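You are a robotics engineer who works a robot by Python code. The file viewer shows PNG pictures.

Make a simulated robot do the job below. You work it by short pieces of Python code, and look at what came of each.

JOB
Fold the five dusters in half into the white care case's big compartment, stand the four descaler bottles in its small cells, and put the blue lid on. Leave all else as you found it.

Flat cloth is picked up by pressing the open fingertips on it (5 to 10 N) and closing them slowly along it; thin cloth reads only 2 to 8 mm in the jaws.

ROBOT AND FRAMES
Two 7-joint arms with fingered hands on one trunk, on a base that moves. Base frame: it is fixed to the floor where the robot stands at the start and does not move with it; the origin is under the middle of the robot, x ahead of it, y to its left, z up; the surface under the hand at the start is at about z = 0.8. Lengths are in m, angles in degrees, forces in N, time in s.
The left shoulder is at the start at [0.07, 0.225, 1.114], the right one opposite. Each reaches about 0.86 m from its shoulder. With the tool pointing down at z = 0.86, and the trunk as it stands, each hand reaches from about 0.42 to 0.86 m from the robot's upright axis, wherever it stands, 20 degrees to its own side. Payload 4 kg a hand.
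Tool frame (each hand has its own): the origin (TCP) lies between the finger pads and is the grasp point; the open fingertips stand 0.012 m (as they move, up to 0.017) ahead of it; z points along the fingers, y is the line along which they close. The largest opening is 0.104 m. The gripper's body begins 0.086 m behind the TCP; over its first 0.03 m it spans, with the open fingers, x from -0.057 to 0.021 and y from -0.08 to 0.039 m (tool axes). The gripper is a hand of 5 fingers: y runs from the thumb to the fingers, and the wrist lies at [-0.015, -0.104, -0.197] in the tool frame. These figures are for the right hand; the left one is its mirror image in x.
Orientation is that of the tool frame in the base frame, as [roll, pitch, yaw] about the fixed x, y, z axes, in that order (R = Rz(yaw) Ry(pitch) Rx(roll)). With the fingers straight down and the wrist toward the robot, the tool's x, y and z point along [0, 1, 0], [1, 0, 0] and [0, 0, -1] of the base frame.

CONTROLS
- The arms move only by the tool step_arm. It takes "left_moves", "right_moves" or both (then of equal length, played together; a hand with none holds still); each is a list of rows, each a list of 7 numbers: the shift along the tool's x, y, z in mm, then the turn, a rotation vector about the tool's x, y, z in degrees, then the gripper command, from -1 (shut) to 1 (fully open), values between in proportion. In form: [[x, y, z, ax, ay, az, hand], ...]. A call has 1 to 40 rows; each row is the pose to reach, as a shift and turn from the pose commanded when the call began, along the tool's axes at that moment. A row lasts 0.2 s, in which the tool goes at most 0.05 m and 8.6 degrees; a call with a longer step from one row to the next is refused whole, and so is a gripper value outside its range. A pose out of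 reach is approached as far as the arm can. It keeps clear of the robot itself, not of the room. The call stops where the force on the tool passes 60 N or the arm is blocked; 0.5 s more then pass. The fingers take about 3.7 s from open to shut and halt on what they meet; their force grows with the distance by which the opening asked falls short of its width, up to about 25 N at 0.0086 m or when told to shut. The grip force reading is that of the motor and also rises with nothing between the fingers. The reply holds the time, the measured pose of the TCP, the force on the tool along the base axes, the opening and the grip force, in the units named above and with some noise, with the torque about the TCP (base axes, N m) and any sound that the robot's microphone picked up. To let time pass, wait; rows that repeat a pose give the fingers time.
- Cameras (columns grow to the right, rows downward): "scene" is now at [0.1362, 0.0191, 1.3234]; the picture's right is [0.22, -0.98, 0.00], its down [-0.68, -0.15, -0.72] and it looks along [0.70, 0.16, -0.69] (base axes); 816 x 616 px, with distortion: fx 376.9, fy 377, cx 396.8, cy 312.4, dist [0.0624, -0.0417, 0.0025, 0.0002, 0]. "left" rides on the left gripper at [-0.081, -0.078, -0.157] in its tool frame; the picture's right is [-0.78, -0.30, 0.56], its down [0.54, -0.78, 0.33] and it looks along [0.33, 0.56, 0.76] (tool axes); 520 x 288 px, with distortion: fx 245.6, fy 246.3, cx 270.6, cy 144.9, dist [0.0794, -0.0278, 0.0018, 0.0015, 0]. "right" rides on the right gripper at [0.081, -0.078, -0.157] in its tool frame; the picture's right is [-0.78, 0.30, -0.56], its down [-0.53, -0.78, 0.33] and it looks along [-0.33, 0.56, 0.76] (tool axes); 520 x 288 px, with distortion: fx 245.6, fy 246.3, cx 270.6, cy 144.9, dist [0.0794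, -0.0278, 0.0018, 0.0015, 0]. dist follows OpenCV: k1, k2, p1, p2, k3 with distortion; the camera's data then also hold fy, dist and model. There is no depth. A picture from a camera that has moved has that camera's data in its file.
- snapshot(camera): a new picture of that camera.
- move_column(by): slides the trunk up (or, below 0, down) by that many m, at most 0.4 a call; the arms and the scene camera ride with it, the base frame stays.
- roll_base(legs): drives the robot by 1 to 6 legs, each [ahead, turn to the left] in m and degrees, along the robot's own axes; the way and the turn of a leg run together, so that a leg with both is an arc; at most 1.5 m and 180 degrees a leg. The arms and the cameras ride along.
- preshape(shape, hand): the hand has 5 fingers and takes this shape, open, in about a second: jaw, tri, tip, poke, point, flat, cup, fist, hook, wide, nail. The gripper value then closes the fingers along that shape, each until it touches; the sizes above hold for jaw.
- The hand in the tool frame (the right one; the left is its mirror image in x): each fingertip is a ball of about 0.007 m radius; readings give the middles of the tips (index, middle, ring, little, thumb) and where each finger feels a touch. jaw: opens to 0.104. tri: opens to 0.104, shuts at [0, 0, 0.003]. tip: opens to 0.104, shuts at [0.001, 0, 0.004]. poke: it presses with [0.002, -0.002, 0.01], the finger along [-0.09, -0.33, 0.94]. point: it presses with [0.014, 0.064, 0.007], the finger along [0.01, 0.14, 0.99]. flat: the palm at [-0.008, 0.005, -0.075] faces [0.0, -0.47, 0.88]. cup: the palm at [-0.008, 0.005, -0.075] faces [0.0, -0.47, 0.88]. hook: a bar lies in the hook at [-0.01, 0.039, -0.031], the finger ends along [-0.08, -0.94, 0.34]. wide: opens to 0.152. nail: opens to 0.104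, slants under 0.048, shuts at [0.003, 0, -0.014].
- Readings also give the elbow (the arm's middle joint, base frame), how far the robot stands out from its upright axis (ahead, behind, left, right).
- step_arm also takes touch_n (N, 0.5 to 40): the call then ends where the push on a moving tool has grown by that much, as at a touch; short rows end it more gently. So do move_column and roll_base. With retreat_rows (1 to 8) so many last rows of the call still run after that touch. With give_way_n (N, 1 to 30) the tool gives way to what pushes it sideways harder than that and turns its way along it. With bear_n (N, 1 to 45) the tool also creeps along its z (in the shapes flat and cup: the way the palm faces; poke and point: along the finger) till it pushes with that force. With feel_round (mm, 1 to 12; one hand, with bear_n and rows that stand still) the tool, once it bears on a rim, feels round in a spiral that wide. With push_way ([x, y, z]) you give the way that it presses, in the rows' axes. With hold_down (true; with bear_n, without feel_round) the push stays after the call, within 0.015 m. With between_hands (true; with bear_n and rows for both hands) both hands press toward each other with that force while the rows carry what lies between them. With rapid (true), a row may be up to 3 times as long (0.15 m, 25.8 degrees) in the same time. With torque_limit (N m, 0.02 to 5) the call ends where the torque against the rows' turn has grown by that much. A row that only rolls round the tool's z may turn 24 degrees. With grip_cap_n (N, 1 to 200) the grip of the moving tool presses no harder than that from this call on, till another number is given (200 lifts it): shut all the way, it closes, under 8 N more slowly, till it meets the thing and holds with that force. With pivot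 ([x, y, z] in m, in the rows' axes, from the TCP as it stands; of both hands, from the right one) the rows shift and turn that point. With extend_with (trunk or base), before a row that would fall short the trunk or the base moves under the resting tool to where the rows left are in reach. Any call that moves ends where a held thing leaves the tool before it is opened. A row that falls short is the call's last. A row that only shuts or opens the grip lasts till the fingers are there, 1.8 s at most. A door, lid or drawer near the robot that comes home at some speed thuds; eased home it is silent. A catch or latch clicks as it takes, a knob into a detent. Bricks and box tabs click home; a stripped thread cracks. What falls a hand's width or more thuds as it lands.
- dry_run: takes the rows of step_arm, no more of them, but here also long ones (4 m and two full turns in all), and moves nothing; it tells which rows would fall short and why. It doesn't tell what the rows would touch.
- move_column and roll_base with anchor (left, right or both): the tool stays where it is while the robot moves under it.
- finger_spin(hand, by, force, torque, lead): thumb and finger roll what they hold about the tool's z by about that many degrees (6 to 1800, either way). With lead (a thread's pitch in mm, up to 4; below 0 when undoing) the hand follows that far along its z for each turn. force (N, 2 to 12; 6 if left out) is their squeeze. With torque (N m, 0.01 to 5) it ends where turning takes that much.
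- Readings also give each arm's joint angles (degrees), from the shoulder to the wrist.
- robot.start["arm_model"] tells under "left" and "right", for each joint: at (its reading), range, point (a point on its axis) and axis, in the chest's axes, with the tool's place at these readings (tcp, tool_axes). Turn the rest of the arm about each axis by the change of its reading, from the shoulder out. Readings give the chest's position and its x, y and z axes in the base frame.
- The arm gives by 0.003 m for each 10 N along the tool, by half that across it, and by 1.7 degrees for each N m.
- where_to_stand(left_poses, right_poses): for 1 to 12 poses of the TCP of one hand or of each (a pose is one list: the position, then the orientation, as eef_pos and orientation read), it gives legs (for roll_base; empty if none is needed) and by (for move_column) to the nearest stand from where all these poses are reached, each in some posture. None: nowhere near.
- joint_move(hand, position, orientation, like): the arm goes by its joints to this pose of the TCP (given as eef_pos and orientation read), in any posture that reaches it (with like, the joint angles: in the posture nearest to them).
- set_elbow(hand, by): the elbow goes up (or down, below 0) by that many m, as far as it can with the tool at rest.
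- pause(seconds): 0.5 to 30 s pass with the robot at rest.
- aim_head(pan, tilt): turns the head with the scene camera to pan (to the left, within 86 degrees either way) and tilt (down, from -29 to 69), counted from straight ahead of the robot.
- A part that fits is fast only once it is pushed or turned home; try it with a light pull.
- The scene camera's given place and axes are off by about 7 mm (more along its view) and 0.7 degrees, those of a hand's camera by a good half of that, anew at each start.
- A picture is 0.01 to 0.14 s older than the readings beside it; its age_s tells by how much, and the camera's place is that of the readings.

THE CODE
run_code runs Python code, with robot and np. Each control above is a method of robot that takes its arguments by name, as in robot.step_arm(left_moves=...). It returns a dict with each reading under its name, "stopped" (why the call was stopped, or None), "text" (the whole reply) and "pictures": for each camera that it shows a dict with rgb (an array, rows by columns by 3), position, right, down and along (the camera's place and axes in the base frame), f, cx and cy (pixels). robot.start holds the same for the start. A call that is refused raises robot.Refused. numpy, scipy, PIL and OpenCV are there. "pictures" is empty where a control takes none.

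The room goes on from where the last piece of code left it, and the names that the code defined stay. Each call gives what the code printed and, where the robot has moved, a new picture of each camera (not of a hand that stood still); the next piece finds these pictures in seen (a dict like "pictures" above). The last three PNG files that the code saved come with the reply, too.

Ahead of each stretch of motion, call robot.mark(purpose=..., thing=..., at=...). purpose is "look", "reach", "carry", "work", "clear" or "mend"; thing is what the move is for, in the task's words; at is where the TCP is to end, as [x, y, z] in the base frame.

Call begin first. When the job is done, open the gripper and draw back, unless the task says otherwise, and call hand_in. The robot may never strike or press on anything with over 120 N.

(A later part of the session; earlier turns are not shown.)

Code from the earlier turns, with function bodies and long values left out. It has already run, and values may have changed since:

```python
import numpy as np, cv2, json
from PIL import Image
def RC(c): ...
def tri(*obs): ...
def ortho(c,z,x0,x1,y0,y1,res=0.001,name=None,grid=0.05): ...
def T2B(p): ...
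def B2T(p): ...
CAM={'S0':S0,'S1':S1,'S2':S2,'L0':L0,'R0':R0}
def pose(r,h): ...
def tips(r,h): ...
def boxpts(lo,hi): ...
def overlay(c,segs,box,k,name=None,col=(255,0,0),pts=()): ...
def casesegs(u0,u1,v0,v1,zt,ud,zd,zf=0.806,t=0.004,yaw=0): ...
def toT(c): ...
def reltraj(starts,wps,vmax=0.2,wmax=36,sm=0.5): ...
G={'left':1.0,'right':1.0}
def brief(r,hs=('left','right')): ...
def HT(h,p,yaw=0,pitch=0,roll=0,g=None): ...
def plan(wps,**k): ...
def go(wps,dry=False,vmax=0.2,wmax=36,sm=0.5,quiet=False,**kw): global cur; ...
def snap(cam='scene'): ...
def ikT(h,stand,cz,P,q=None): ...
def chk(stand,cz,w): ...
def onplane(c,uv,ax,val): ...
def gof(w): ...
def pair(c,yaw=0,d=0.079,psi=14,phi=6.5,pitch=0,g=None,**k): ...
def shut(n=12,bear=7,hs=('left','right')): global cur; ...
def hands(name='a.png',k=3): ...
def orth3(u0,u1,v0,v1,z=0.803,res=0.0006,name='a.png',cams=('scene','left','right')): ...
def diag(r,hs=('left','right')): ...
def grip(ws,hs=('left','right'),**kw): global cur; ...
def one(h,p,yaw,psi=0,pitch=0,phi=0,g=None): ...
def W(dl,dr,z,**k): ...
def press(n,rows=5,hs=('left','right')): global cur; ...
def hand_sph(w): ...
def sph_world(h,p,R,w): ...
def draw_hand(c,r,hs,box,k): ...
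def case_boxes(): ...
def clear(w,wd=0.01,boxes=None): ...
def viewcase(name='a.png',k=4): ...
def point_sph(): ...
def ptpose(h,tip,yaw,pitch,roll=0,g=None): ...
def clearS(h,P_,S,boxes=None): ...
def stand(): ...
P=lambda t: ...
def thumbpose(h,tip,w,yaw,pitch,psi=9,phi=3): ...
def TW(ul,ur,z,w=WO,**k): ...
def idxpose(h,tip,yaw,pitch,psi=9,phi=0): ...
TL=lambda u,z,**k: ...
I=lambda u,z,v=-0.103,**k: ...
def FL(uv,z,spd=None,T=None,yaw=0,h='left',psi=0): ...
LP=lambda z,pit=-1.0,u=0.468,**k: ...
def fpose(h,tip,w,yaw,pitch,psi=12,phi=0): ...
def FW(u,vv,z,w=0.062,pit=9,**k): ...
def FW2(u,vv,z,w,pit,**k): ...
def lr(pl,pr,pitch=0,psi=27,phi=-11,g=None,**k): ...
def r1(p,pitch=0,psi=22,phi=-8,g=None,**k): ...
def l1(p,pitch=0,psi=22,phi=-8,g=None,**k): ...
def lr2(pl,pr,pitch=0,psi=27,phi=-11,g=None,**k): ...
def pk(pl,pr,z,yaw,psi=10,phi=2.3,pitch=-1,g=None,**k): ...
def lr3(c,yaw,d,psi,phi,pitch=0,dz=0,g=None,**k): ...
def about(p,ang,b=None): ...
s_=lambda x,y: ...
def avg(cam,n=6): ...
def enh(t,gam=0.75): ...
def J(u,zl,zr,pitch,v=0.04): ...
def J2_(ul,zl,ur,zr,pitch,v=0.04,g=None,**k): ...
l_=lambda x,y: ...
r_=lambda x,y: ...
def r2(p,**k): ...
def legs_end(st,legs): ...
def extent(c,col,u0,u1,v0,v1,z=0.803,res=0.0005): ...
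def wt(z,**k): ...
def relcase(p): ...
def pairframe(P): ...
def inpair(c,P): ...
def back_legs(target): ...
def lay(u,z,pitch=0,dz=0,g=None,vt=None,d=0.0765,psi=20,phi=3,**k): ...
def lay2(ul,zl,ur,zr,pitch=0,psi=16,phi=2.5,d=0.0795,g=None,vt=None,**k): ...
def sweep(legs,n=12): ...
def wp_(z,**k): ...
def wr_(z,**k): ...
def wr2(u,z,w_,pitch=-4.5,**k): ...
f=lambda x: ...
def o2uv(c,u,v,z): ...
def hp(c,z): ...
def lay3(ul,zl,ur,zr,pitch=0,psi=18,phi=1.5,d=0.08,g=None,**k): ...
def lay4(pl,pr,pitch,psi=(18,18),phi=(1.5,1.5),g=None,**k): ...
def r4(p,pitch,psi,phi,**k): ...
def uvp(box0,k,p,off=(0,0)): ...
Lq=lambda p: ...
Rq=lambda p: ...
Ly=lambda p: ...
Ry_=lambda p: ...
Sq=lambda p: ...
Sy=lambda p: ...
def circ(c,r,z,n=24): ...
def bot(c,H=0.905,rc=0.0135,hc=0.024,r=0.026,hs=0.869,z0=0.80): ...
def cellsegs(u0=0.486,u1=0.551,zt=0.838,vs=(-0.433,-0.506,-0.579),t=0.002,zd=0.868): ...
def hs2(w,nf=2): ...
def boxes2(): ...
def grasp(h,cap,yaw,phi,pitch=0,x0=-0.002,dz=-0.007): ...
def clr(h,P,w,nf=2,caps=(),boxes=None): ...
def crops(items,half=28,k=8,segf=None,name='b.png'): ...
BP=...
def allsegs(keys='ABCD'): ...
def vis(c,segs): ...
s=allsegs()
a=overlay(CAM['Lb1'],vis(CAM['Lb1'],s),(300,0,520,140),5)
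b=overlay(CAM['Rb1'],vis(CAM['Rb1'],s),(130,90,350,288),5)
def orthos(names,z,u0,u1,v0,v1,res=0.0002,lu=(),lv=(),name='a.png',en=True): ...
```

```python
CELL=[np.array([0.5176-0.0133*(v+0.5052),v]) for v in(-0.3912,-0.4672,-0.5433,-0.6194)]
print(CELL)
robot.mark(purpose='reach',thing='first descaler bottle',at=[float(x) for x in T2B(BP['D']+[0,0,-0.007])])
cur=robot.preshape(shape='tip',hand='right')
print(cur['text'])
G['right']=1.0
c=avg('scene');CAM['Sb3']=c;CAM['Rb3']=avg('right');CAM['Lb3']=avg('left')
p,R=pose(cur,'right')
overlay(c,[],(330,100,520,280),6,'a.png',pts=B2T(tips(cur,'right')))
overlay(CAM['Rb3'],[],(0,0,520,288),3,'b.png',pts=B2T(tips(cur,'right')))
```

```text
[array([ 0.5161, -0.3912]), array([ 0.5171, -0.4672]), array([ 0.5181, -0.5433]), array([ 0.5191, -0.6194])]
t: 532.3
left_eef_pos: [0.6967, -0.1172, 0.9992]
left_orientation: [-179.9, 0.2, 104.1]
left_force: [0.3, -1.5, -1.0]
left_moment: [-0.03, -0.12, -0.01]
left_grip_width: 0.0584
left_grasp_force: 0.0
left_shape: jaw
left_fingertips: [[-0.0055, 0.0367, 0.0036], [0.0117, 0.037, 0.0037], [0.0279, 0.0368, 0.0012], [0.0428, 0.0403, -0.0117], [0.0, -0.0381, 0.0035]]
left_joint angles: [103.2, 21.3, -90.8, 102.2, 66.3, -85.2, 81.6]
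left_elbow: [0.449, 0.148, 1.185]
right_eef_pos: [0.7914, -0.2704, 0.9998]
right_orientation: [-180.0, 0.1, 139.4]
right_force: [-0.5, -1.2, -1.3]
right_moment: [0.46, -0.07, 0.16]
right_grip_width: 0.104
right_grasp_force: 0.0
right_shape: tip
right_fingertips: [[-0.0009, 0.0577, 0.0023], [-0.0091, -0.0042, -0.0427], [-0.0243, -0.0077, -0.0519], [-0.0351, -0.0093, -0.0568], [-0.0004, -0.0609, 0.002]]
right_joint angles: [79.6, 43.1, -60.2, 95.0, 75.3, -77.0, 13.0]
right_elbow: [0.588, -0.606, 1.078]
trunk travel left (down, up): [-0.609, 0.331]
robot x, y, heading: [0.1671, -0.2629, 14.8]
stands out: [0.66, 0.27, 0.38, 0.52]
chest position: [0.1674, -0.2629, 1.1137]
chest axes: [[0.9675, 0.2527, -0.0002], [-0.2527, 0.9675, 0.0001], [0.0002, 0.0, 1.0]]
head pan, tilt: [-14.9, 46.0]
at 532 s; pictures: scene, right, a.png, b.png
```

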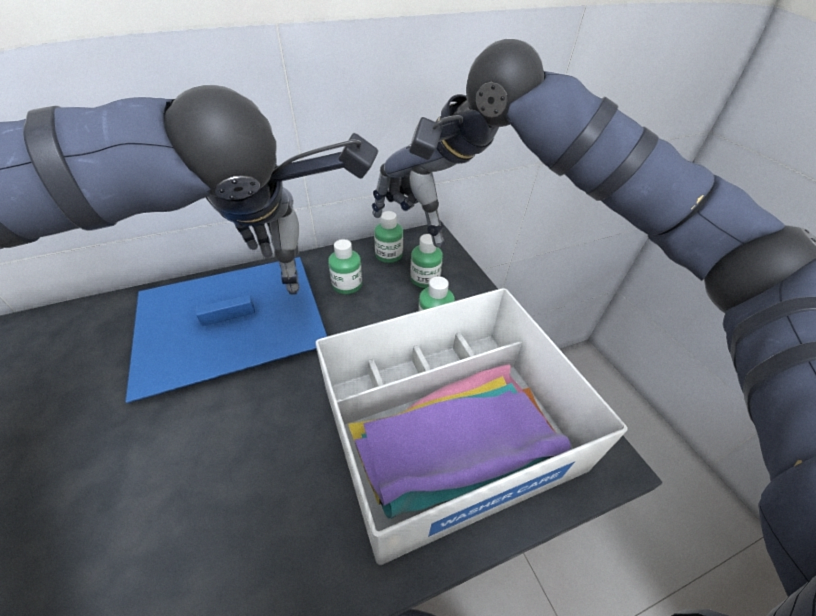

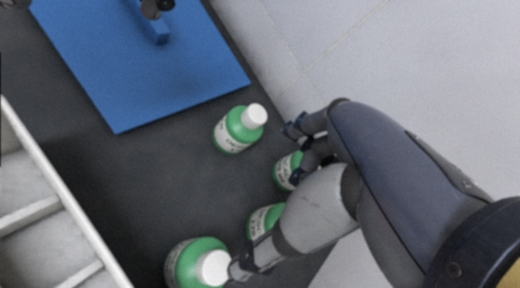

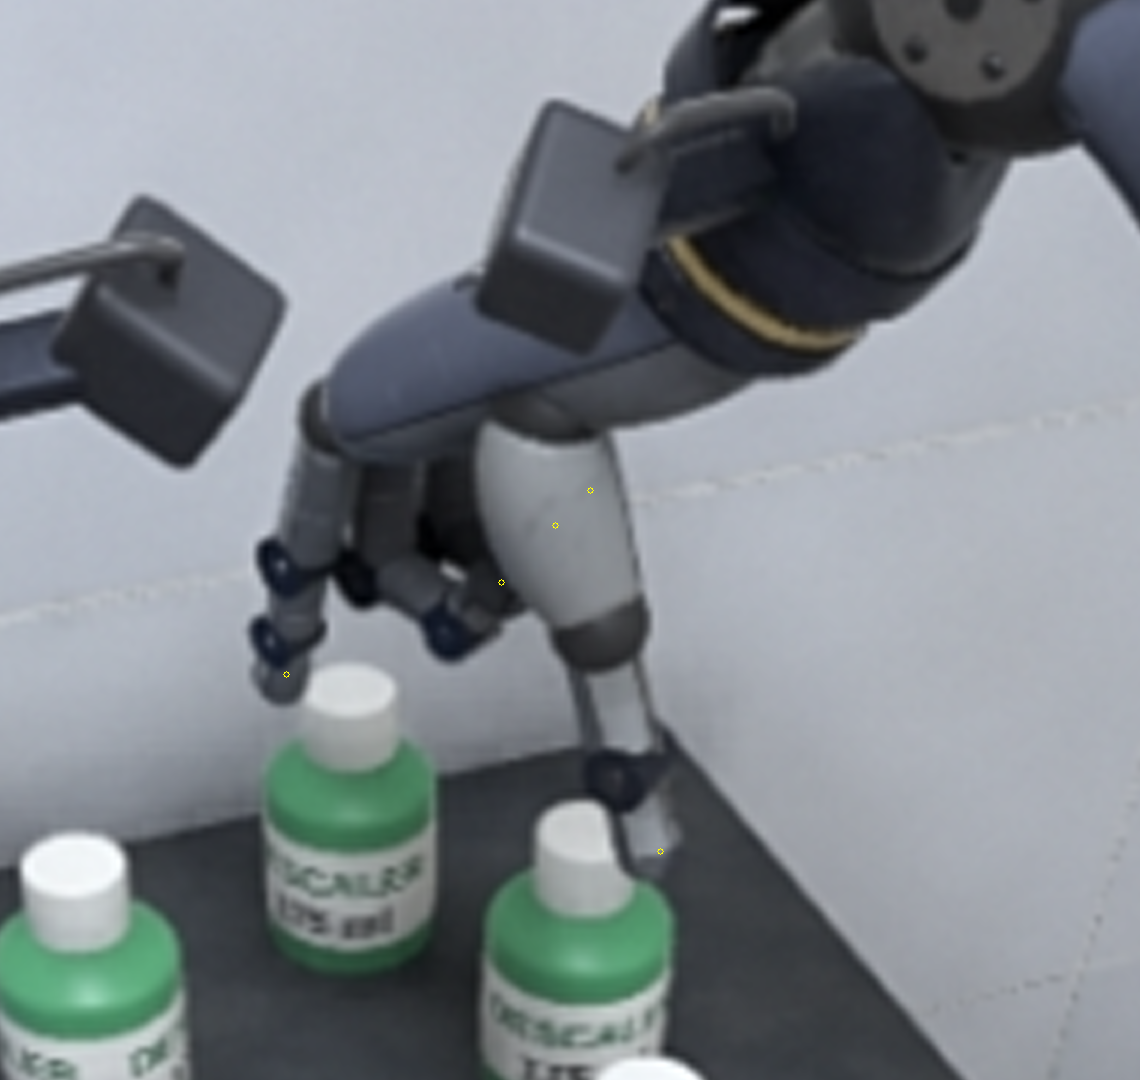

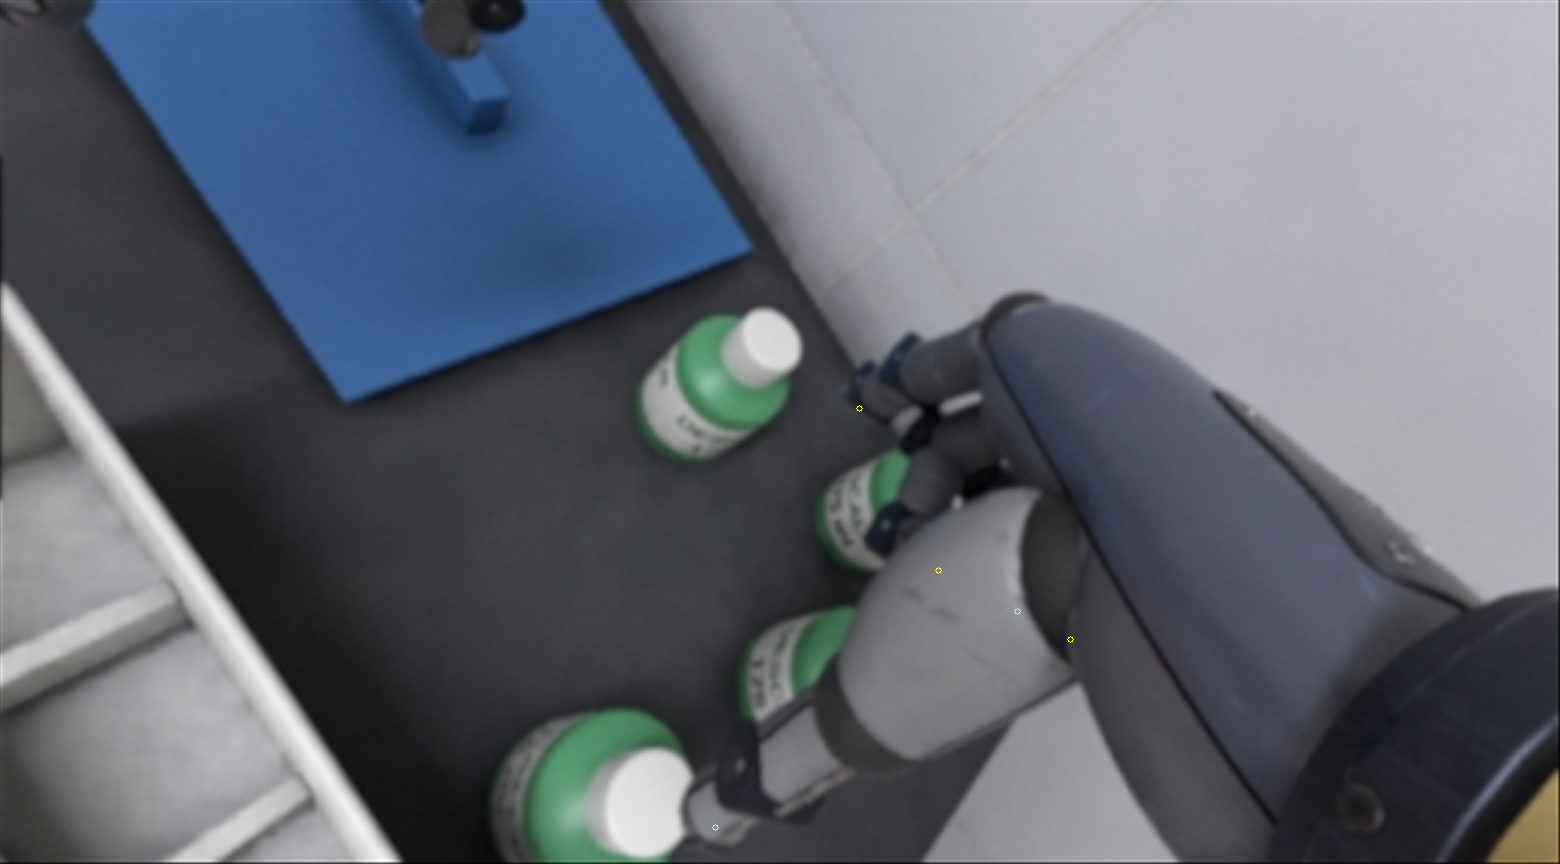

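```python
def hs3(w):
    a=w/2;S=[]
    ch=[(0.008,0.018,-0.072,0.012),(0.005,0.036+0.35*a,-0.036,0.0105),(0.002,0.022+0.72*a,-0.012,0.0095),(0,0.007+a,0.004,0.008)]
    for p,q in zip(ch,ch[1:]): S+=list(np.linspace(p,q,4))
    for x,dz,tp in((-0.011,0,(-0.009,-0.004,-0.043)),(-0.028,-0.006,(-0.024,-0.008,-0.052)),(-0.045,-0.013,(-0.035,-0.009,-0.057))):
        ch=[(x,0.018,-0.072,0.012),(x,0.036,-0.036+dz,0.0105),(0.5*(x+tp[0]),0.012,-0.030+dz,0.0095),(*tp,0.008)]
        for p,q in zip(ch,ch[1:]): S+=list(np.linspace(p,q,4))
    return np.vstack([np.array(S),hand_sph(w)[48:]])
def hs2(w,nf=1): return hs3(w)
def boxes2():
    return {'near':((0.305,-0.66,0.8),(0.311,-0.354,0.917)),'far':((0.549,-0.658,0.8),(0.557,-0.353,0.917)),
     'R':((0.305,-0.660,0.8),(0.557,-0.6535,0.917)),'L':((0.305,-0.357,0.8),(0.557,-0.353,0.917)),'div':((0.48,-0.656,0.8),(0.486,-0.356,0.868)),'wall':((0.91,-1,0),(1,1,2))}
def gr(h,cap,yaw,phi,dz=-0.008,up=0): 
    p,R=grasp(h,cap,yaw,phi,0,x0=0.0,dz=dz);return p+[0,0,up],R
def mn(d): return {k:int(round(v*1000)) for k,v in d.items() if v<0.03}
st=stand()
for phi in(-10,-20,-30,-40):
  for yaw in(45,60,75,90):
    o=''
    for cap in(BP['D'],np.r_[CELL[2],0.902]):
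        P=gr('right',cap,yaw,phi);q,e,a,Ps=ikT('right',st,1.114,P)
        o+=' e%.3f a%.1f q%s %s |'%(e,a,np.round(np.degrees(q)).astype(int),mn(clr('right',P,0.044)))
    print(phi,yaw,o)
```

```text
-10 45  e0.000 a0.0 q[ 58  52 -51 104  70 -68 -10] {'far': 17} | e0.000 a0.0 q[ 51  61 -48 127  66 -69   5] {'far': -2, 'div': 20} |
-10 60  e0.000 a0.0 q[ 58  51 -50  98  82 -69 -31] {'far': 24} | e0.000 a0.0 q[ 49  61 -45 122  78 -68 -17] {'far': 7, 'div': 22} |
-10 75  e0.000 a0.0 q[ 61  49 -52  91  93 -73 -51] {} | e0.000 a0.0 q[ 51  60 -46 117  90 -70 -37] {'far': 13, 'div': 27} |
-10 90  e0.000 a0.0 q[ 66  47 -57  84 102 -79 -69] {} | e0.000 a0.0 q[ 55  58 -50 110 100 -75 -55] {'far': 14} |
-20 45  e0.000 a0.0 q[ 57  53 -53 110  58 -67  -7] {'far': 12} | e0.000 a0.0 q[ 52  61 -53 133  53 -71   9] {'far': 0, 'div': 20} |
-20 60  e0.000 a0.0 q[ 55  53 -49 106  71 -65 -29] {'far': 18} | e0.000 a0.0 q[ 47  63 -46 129  66 -65 -13] {'far': 8, 'div': 22} |
-20 75  e0.000 a0.0 q[ 55  52 -48 100  85 -67 -50] {'far': 26} | e0.000 a0.0 q[ 45  63 -43 124  81 -64 -36] {'far': 15, 'div': 27} |
-20 90  e0.000 a0.0 q[ 58  50 -49  93  96 -73 -70] {} | e0.000 a0.0 q[ 47  61 -42 118  94 -68 -57] {'far': 21} |
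-30 45  e0.000 a0.0 q[ 56  53 -56 116  45 -67  -3] {'far': 7} | e0.000 a0.0 q[ 54  60 -59 138  40 -74  12] {'far': 1, 'div': 20} |
-30 60  e0.000 a0.0 q[ 52  55 -50 113  60 -60 -25] {'far': 11} | e0.000 a0.0 q[ 44  64 -47 135  52 -63 -10] {'far': 8, 'div': 22} |
-30 75  e0.000 a0.0 q[ 51  56 -47 108  77 -59 -50] {'far': 18} | e0.000 a0.0 q[ 41  66 -42 130  70 -56 -34] {'far': 15, 'div': 27} |
-30 90  e0.000 a0.0 q[ 50  54 -43 100  91 -65 -73] {'far': 23} | e0.000 a0.0 q[ 39  66 -39 124  88 -58 -60] {'far': 22} |
-40 45  e0.000 a0.0 q[ 55  53 -59 121  31 -68   0] {'far': 0} | e0.006 a0.6 q[ 55  58 -66 140  26 -78  14] {'far': 2, 'div': 19} |
-40 60  e0.000 a0.0 q[ 50  57 -53 119  46 -56 -20] {'far': 3} | e0.000 a0.0 q[ 42  65 -51 140  37 -62  -6] {'far': 8, 'div': 22} |
-40 75  e0.000 a0.0 q[ 48  60 -49 114  67 -48 -47] {'far': 9} | e0.000 a0.0 q[ 37  70 -44 136  56 -48 -30] {'far': 15, 'div': 27} |
-40 90  e0.000 a0.0 q[ 46  59 -44 107  89 -52 -77] {'far': 12, 'R': 29} | e0.000 a0.0 q[ 36  72 -42 129  82 -44 -62] {'far': 22} |
at 532 s; pictures: none, as the robot has not moved
```

```python
print([j['range'] for j in robot.start['arm_model']['right']['joints']] if 'joints' in robot.start['arm_model']['right'] else robot.start['arm_model']['right'])
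for h,cell,sg in(('right',3,1),('left',0,-1)):
  for phi in(-20,-30,-40,-50):
    for yaw in(40,45,50,55):
        P=gr(h,np.r_[CELL[cell],0.902],sg*yaw,phi,dz=-0.007);q,e,a,Ps=ikT(h,st,1.114,P)
        print(h,phi,yaw,' e%.3f a%.1f q%s %s %s'%(e,a,np.round(np.degrees(q)).astype(int),mn(clr(h,P,0.03)),mn(clr(h,P,0.038))))
for k,h,sg in(('A','left',-1),('B','right',1),('C','right',1)):
  for phi in(-20,-30,-40):
    for yaw in(0,25,45,60,75):
        P=gr(h,BP[k],sg*yaw,phi);q,e,a,Ps=ikT(h,st,1.114,P)
        print(k,h,phi,yaw,' e%.3f a%.1f q%s %s'%(e,a,np.round(np.degrees(q)).astype(int),mn(clr(h,P,0.05,caps=[BP[j] for j in 'ABC' if j!=k]))))
```

```text
{'at': [56.41, 44.17, -36.9, 112.02, 47.01, -97.7, 41.69], 'range': [[-66.0, 170.0], [-23.0, 147.0], [-147.0, 147.0], [2.0, 144.0], [-164.0, 164.0], [-115.0, 115.0], [-172.0, 172.0]], 'point': [[0.0698, -0.155, 0.0001], [0.0698, -0.225, 0.0001], [0.129, -0.294, -0.0392], [0.2828, -0.4464, -0.1222], [0.3503, -0.3906, -0.0715], [0.4577, -0.2513, 0.0448], [0.4908, -0.2513, 0.0009]], 'axis': [[0.0, -1.0, 0.0], [-0.5531, 0.0, -0.8331], [0.5975, -0.6968, -0.3967], [-0.1322, -0.5736, 0.8084], [0.5092, 0.6605, 0.5519], [0.532, -0.7456, 0.4014], [0.6023, -0.0001, -0.7983]], 'slides': [False, False, False, False, False, False, False], 'tcp': [0.5622, -0.2364, -0.1524], 'tool_axes': [[-0.0013, 1.0, -0.0011], [1.0, 0.0013, 0.0006], [0.0006, -0.0011, -1.0]]}
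right -20 40  e0.000 a0.0 q[ 41  71 -40 130  59 -65   2] {'far': 0, 'R': 4, 'div': 22} {'far': -2, 'R': 2, 'div': 21}
right -20 45  e0.000 a0.0 q[ 39  72 -38 128  64 -62  -6] {'far': 2, 'R': 2, 'div': 23} {'far': 0, 'R': 0, 'div': 22}
right -20 50  e0.000 a0.0 q[ 38  73 -37 127  69 -60 -13] {'far': 5, 'R': -1, 'div': 24} {'far': 3, 'R': -3, 'div': 23}
right -20 55  e0.000 a0.0 q[ 37  73 -36 125  74 -59 -21] {'far': 7, 'R': -3, 'div': 25} {'far': 6, 'R': -6, 'div': 24}
right -30 40  e0.000 a0.0 q[ 42  71 -45 135  45 -67   6] {'far': 1, 'R': 6, 'div': 22} {'far': -1, 'R': 5, 'div': 21}
right -30 45  e0.000 a0.0 q[ 39  73 -42 134  49 -62   0] {'far': 4, 'R': 3, 'div': 23} {'far': 2, 'R': 1, 'div': 22}
right -30 50  e0.000 a0.0 q[ 37  74 -40 133  54 -58  -7] {'far': 7, 'R': 1, 'div': 24} {'far': 5, 'R': -1, 'div': 23}
right -30 55  e0.000 a0.0 q[ 35  76 -38 132  60 -54 -15] {'far': 9, 'R': -2, 'div': 25} {'far': 7, 'R': -4, 'div': 24}
right -40 40  e0.000 a0.0 q[ 43  70 -52 139  29 -70  10] {'far': 3, 'R': 8, 'div': 22} {'far': 0, 'R': 6, 'div': 21}
right -40 45  e0.000 a0.0 q[ 39  73 -48 139  33 -63   5] {'far': 5, 'R': 5, 'div': 23} {'far': 3, 'R': 3, 'div': 22}
right -40 50  e0.000 a0.0 q[ 36  75 -44 138  37 -57  -1] {'far': 7, 'R': 2, 'div': 24} {'far': 5, 'R': 0, 'div': 22}
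right -40 55  e0.000 a0.0 q[ 33  78 -42 137  42 -51  -8] {'far': 9, 'R': 0, 'div': 25} {'far': 7, 'R': -3, 'div': 23}
right -50 40  e0.011 a1.1 q[ 43  68 -59 140  14 -73  11] {'near': 11, 'far': 4, 'R': 10, 'div': 22} {'near': 11, 'far': 2, 'R': 8, 'div': 21}
right -50 45  e0.011 a1.0 q[ 39  71 -54 140  16 -66   7] {'near': 7, 'far': 6, 'R': 7, 'div': 23} {'near': 7, 'far': 3, 'R': 5, 'div': 22}
right -50 50  e0.009 a0.7 q[ 35  75 -50 140  19 -58   4] {'near': 6, 'far': 7, 'R': 4, 'div': 23} {'near': 6, 'far': 5, 'R': 2, 'div': 22}
right -50 55  e0.004 a0.3 q[ 31  78 -47 140  22 -50   0] {'near': 6, 'far': 9, 'R': 1, 'div': 24} {'near': 6, 'far': 7, 'R': -1, 'div': 23}
left -20 40  e0.000 a0.0 q[  98   11 -102  116   51  -83   70] {'far': 3, 'L': 4, 'div': 21} {'far': 1, 'L': 3, 'div': 20}
left -20 45  e0.000 a0.0 q[ 95  13 -99 118  49 -82  64] {'far': 5, 'L': 2, 'div': 22} {'far': 3, 'L': 0, 'div': 21}
left -20 50  e0.000 a0.0 q[ 92  15 -96 119  47 -81  57] {'far': 8, 'L': -1, 'div': 22} {'far': 6, 'L': -3, 'div': 21}
left -20 55  e0.000 a0.0 q[ 88  18 -93 119  46 -79  50] {'far': 10, 'L': -3, 'div': 23} {'far': 9, 'L': -6, 'div': 22}
left -30 40  e0.000 a0.0 q[ 104    3 -108  115   52  -87   73] {'far': 4, 'L': 6, 'div': 21} {'far': 2, 'L': 5, 'div': 20}
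left -30 45  e0.000 a0.0 q[ 101    6 -106  117   48  -86   68] {'far': 7, 'L': 4, 'div': 22} {'far': 5, 'L': 2, 'div': 20}
left -30 50  e0.000 a0.0 q[  98    9 -104  119   45  -85   62] {'far': 10, 'L': 1, 'div': 22} {'far': 8, 'L': -1, 'div': 21}
left -30 55  e0.000 a0.0 q[  94   12 -101  120   42  -84   55] {'far': 12, 'L': -2, 'div': 23} {'far': 10, 'L': -4, 'div': 22}
left -40 40  e0.000 a0.0 q[ 107   -5 -112  112   53  -92   74] {'far': 6, 'L': 8, 'div': 21} {'far': 3, 'L': 7, 'div': 20}
left -40 45  e0.000 a0.0 q[ 105   -2 -112  115   49  -91   70] {'far': 8, 'L': 5, 'div': 22} {'far': 6, 'L': 3, 'div': 20}
left -40 50  e0.000 a0.0 q[ 103    1 -110  118   44  -90   65] {'far': 11, 'L': 2, 'div': 22} {'far': 8, 'L': 0, 'div': 21}
left -40 55  e0.000 a0.0 q[  99    5 -108  120   39  -89   59] {'far': 12, 'L': 0, 'div': 23} {'far': 10, 'L': -3, 'div': 22}
left -50 40  e0.000 a0.0 q[ 107  -11 -116  109   53  -98   73] {'near': 9, 'far': 7, 'L': 10, 'div': 21} {'near': 9, 'far': 5, 'L': 8, 'div': 20}
left -50 45  e0.000 a0.0 q[ 106   -9 -116  113   48  -97   70] {'near': 6, 'far': 9, 'L': 7, 'div': 21} {'near': 6, 'far': 6, 'L': 5, 'div': 20}
left -50 50  e0.000 a0.0 q[ 105   -6 -115  116   43  -96   67] {'near': 6, 'far': 10, 'L': 4, 'div': 22} {'near': 6, 'far': 8, 'L': 2, 'div': 21}
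left -50 55  e0.000 a0.0 q[ 102   -2 -114  119   38  -95   62] {'near': 5, 'far': 12, 'L': 1, 'div': 23} {'near': 5, 'far': 10, 'L': -1, 'div': 22}
A left -20 0  e0.034 a2.5 q[ 87 -19 -90  26  46 -76  51] {}
A left -20 25  e0.000 a0.0 q[ 84 -15 -83  33  45 -66  29] {}
A left -20 45  e0.000 a0.0 q[ 82  -6 -79  45  50 -60  10] {}
A left -20 60  e0.000 a0.0 q[ 81  -3 -75  47  59 -55 -10] {}
A left -20 75  e0.000 a0.0 q[ 80  -2 -72  44  72 -54 -34] {}
A left -30 0  e0.066 a3.8 q[ 88 -19 -98  27  49 -80  50] {}
A left -30 25  e0.005 a0.7 q[ 85 -18 -90  33  42 -69  30] {}
A left -30 45  e0.000 a0.0 q[ 81  -8 -81  48  39 -63  14] {}
A left -30 60  e0.000 a0.0 q[ 79  -2 -78  54  45 -56  -3] {}
A left -30 75  e0.000 a0.0 q[ 78   2 -74  55  57 -51 -25] {}
A left -40 0  e0.092 a4.8 q[ 82 -19 -82  27  24 -88  43] {}
A left -40 25  e0.022 a1.0 q[ 83 -19 -90  33  32 -73  29] {}
A left -40 45  e0.000 a0.0 q[ 80 -10 -84  49  29 -66  16] {}
A left -40 60  e0.000 a0.0 q[ 77  -2 -80  59  32 -58   3] {}
A left -40 75  e0.000 a0.0 q[ 75   3 -76  63  42 -50 -17] {}
B right -20 0  e0.000 a0.0 q[ 79   7 -62  34  33 -66  16] {'wall': 12}
B right -20 25  e0.000 a0.0 q[ 76  15 -57  43  46 -59 -13] {'wall': 14}
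B right -20 45  e0.000 a0.0 q[ 76  15 -52  38  63 -58 -44] {'wall': 14}
B right -20 60  e0.000 a0.0 q[ 80  12 -48  24  75 -62 -71] {'wall': 17}
B right -20 75  e0.012 a1.6 q[ 83   9 -44  13  80 -68 -93] {'wall': 24}
B right -30 0  e0.000 a0.0 q[ 80   4 -67  32  27 -67  17] {'wall': 12}
B right -30 25  e0.000 a0.0 q[ 74  16 -61  50  36 -60  -6] {'wall': 18}
B right -30 45  e0.000 a0.0 q[ 72  20 -57  51  53 -54 -35] {'wall': 22}
B right -30 60  e0.000 a0.0 q[ 73  20 -52  46  68 -55 -61] {'wall': 27}
B right -30 75  e0.000 a0.0 q[ 76  16 -48  32  81 -61 -89] {}
B right -40 0  e0.000 a0.0 q[ 80  -1 -72  27  20 -68  18] {'wall': 12}
B right -40 25  e0.000 a0.0 q[ 73  16 -65  55  26 -60  -1] {'wall': 24}
B right -40 45  e0.000 a0.0 q[ 70  23 -61  60  41 -50 -27] {}
B right -40 60  e0.000 a0.0 q[ 69  25 -58  58  61 -46 -53] {}
B right -40 75  e0.000 a0.0 q[ 69  24 -51  50  79 -51 -84] {}
C right -20 0  e0.000 a0.0 q[ 74  33 -69  79  38 -79  31] {}
C right -20 25  e0.000 a0.0 q[ 66  37 -57  82  47 -69   1] {}
C right -20 45  e0.000 a0.0 q[ 64  39 -52  78  63 -64 -27] {}
C right -20 60  e0.000 a0.0 q[ 65  38 -50  72  76 -66 -49] {}
C right -20 75  e0.000 a0.0 q[ 67  36 -50  63  87 -71 -71] {}
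C right -30 0  e0.000 a0.0 q[ 76  30 -75  79  32 -83  32] {}
C right -30 25  e0.000 a0.0 q[ 66  37 -61  87  36 -70   5] {}
C right -30 45  e0.000 a0.0 q[ 62  41 -54  86  51 -61 -22] {}
C right -30 60  e0.000 a0.0 q[ 61  42 -51  82  67 -58 -46] {}
C right -30 75  e0.000 a0.0 q[ 62  40 -48  75  82 -62 -70] {}
C right -40 0  e0.000 a0.0 q[ 77  27 -80  78  26 -87  32] {}
C right -40 25  e0.000 a0.0 q[ 66  36 -65  90  26 -72   7] {}
C right -40 45  e0.000 a0.0 q[ 60  42 -57  92  39 -58 -17] {'far': 28}
C right -40 60  e0.000 a0.0 q[ 59  45 -54  90  57 -51 -41] {'far': 28}
C right -40 75  e0.000 a0.0 q[ 58  45 -50  83  78 -51 -70] {'far': 28, 'R': 30}
at 532 s; pictures: none, as the robot has not moved
```

```python
def wof(g): return (g+1)/2*0.104
def pathclr(tr,caps=(),held={}):
    n=len(list(tr.values())[0]);out={}
    for i in range(n):
        X={}
        for h in('left','right'):
            p,R,g=tr[h][i] if h in tr else (*pose(cur,h),G[h])
            w=max(wof(g),0.03 if h in held else 0);S=(hs3(w) if cur[h+'_shape']=='tip' else hand_sph(w)).copy()
            if h=='left':S[:,0]*=-1
            X[h]=(B2T(p+S[:,:3]@R.T),S[:,3])
            if h in tr:
                for k,v in clr(h,(p,R),w,caps=caps).items():
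                    if v<out.get(h[0]+k,(9,))[0]: out[h[0]+k]=(v,i)
        (A,ra),(B,rb)=X.values();v=(np.linalg.norm(A[:,None]-B[None],axis=2)-ra[:,None]-rb[None]).min()
        if v<out.get('hands',(9,))[0]: out['hands']=(v,i)
    return {k:(int(round(v*1000)),i) for k,(v,i) in out.items() if v<0.05 or k=='hands'}
YAW,PHI=72,-20
P=gr('right',BP['D'],YAW,PHI,up=0.03)
wps=[{'right':(*P,gof(0.05)),'T':1.8}]
tr=go(wps,dry=True);print(pathclr(tr,caps=list(BP.values())))
robot.mark(purpose='reach',thing='first descaler bottle',at=[float(x) for x in gr('right',BP['D'],YAW,PHI)[0]])
go(wps)
CAM['Rb4']=avg('right');CAM['Sb4']=avg('scene');print(cur['right_fingertips'])
s=allsegs()
overlay(CAM['Rb4'],vis(CAM['Rb4'],s),(0,0,520,288),3,'a.png',pts=B2T(tips(cur,'right')))
overlay(CAM['Sb4'],s,(360,170,600,370),6,'b.png',pts=B2T(tips(cur,'right')))
```

```text
12 rows; every row is in reach
right fingertips at the last pose, as now bent (base frame): [[0.775, -0.268, 0.921], [0.77, -0.33, 0.967], [0.782, -0.334, 0.981], [0.791, -0.334, 0.988], [0.779, -0.386, 0.921]]
{'rfar': (36, 11), 'rb3': (19, 11), 'hands': (30, 0)}
t 535.2 stopped None base [ 0.067 -0.304] -5.2 chest 1.1137
  right [ 0.6179 -0.5719  0.9231] rpy(T) [-19.8   0.   72.1] F [-1.1 -0.4 -0.1] w 0.0504 gf 0.1 q [65.7, 55.4, -57.4, 101.5, 87.9, -64.1, -44.4] elb [ 0.28 -0.81  1.04]
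   right joints allow a turn about the tool's z of: [120.0, -150.0]
[[0.0004, 0.0307, 0.0039], [-0.0093, -0.0041, -0.0477], [-0.0243, -0.0075, -0.0553], [-0.0372, -0.008, -0.0616], [0.0, -0.0333, 0.0036]]
at 535 s; pictures: scene, right, a.png, b.png
```

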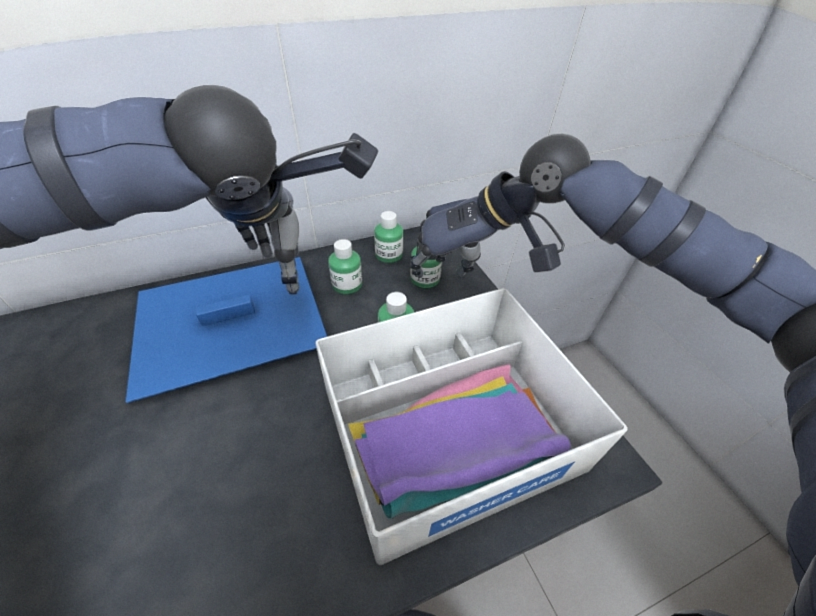

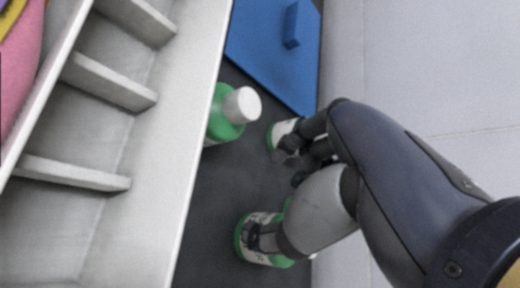

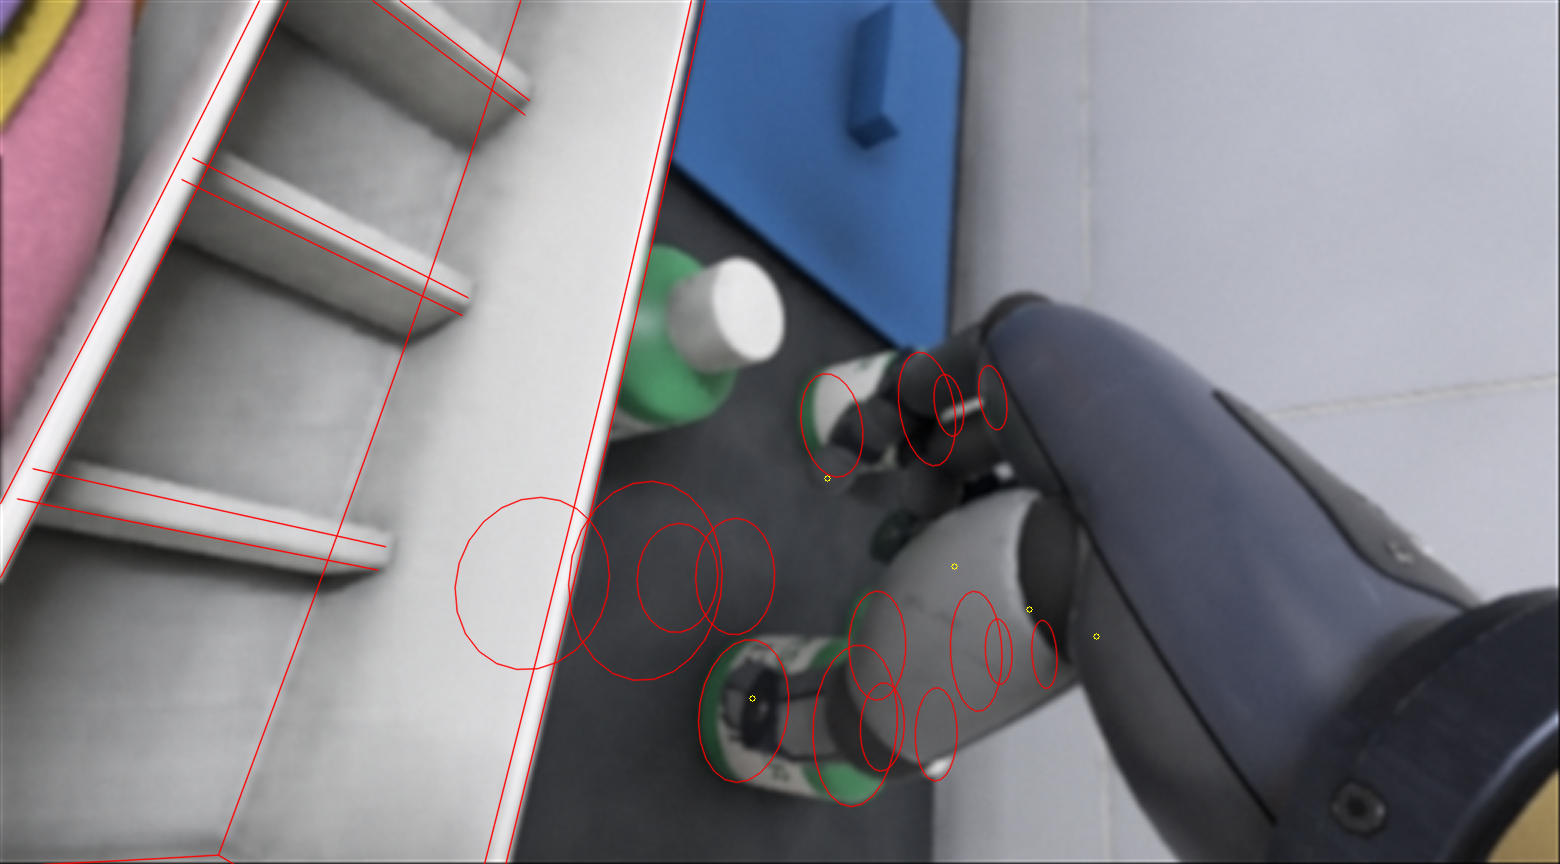

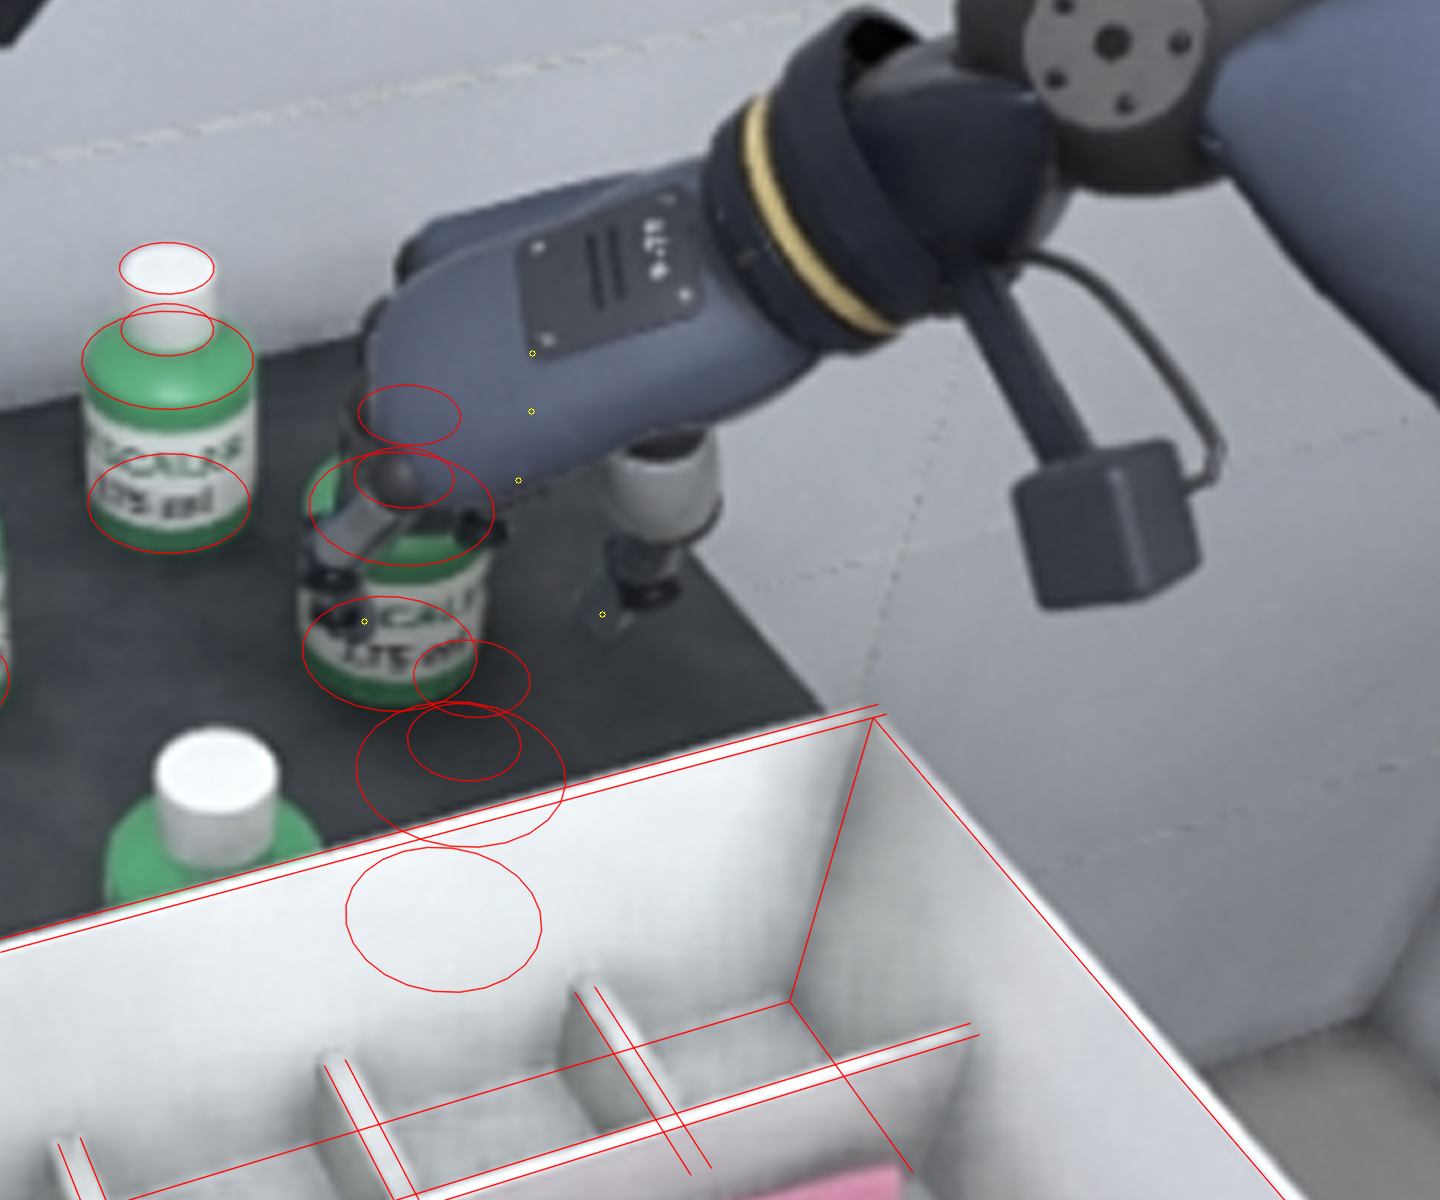

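```python
print(cur['text'])
CAM['Lb4']=avg('left');CAM['Rb4']=avg('right');CAM['Sb4']=avg('scene')
p,e=tri((CAM['Rb4'],(748/3,309/3)),(CAM['Sb4'],(360+217/6,170+769/6)));print(p,e)
print(onplane(CAM['Rb4'],(748/3,309/3),2,0.898),onplane(CAM['Sb4'],(360+217/6,170+769/6),2,0.898))
BP['D']=np.r_[p[:2],0.898]
s=allsegs()
a=overlay(CAM['Lb4'],vis(CAM['Lb4'],s),(0,0,520,288),3);b=overlay(CAM['Rb4'],vis(CAM['Rb4'],s),(0,0,520,288),3)
Image.fromarray(np.vstack([a,b])).save('a.png')
d=np.abs(CAM['Sb4']['rgb'].astype(int)-CAM['Sb3']['rgb'].astype(int)).clip(0,85).astype(np.uint8)*3
Image.fromarray(d).resize((1632,1232)).save('b.png')
crops([('Lb4',BP['D']),('Rb4',BP['D']),('Sb4',BP['D']),('Sb4',BP['B'])],half=24,k=8,segf=lambda p:circ(p,0.016,0.898)+circ(p,0.016,0.874),name='c.png')
```

```text
t: 535.2
left_eef_pos: [0.6968, -0.1172, 0.9992]
left_orientation: [-179.9, 0.2, 104.2]
left_force: [-0.3, -1.5, -1.1]
left_moment: [-0.08, -0.16, 0.06]
left_grip_width: 0.0584
left_grasp_force: 0.1
left_shape: jaw
left_fingertips: [[-0.0055, 0.0367, 0.0036], [0.0117, 0.037, 0.0037], [0.0279, 0.0368, 0.0012], [0.0428, 0.0403, -0.0117], [0.0, -0.0381, 0.0035]]
left_joint angles: [103.2, 21.3, -90.8, 102.2, 66.3, -85.1, 81.6]
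left_elbow: [0.449, 0.148, 1.185]
right_eef_pos: [0.7762, -0.3261, 0.9231]
right_orientation: [180.0, 19.8, -177.9]
right_force: [-0.9, -0.8, -0.1]
right_moment: [0.31, 0.02, 0.28]
right_grip_width: 0.0504
right_grasp_force: 0.1
right_shape: tip
right_fingertips: [[0.0004, 0.0307, 0.0039], [-0.0093, -0.0041, -0.0477], [-0.0243, -0.0075, -0.0553], [-0.0372, -0.008, -0.0616], [0.0, -0.0333, 0.0036]]
right_joint angles: [65.7, 55.4, -57.4, 101.5, 87.9, -64.1, -44.4]
right_elbow: [0.54, -0.669, 1.041]
right joints allow a turn about the tool's z of: [120.0, -150.0]
trunk travel left (down, up): [-0.609, 0.331]
robot x, y, heading: [0.1671, -0.2629, 14.8]
stands out: [0.62, 0.27, 0.38, 0.57]
chest position: [0.1675, -0.2629, 1.1137]
chest axes: [[0.9675, 0.2528, -0.0003], [-0.2528, 0.9675, 0.0001], [0.0003, 0.0, 1.0]]
head pan, tilt: [-14.9, 46.0]
[ 0.6066 -0.4931  0.8993] [0.001, 0.001]
[[ 0.6064 -0.4927  0.898 ]] [[ 0.6093 -0.4938  0.898 ]]
at 535 s; pictures: a.png, b.png, c.png
```

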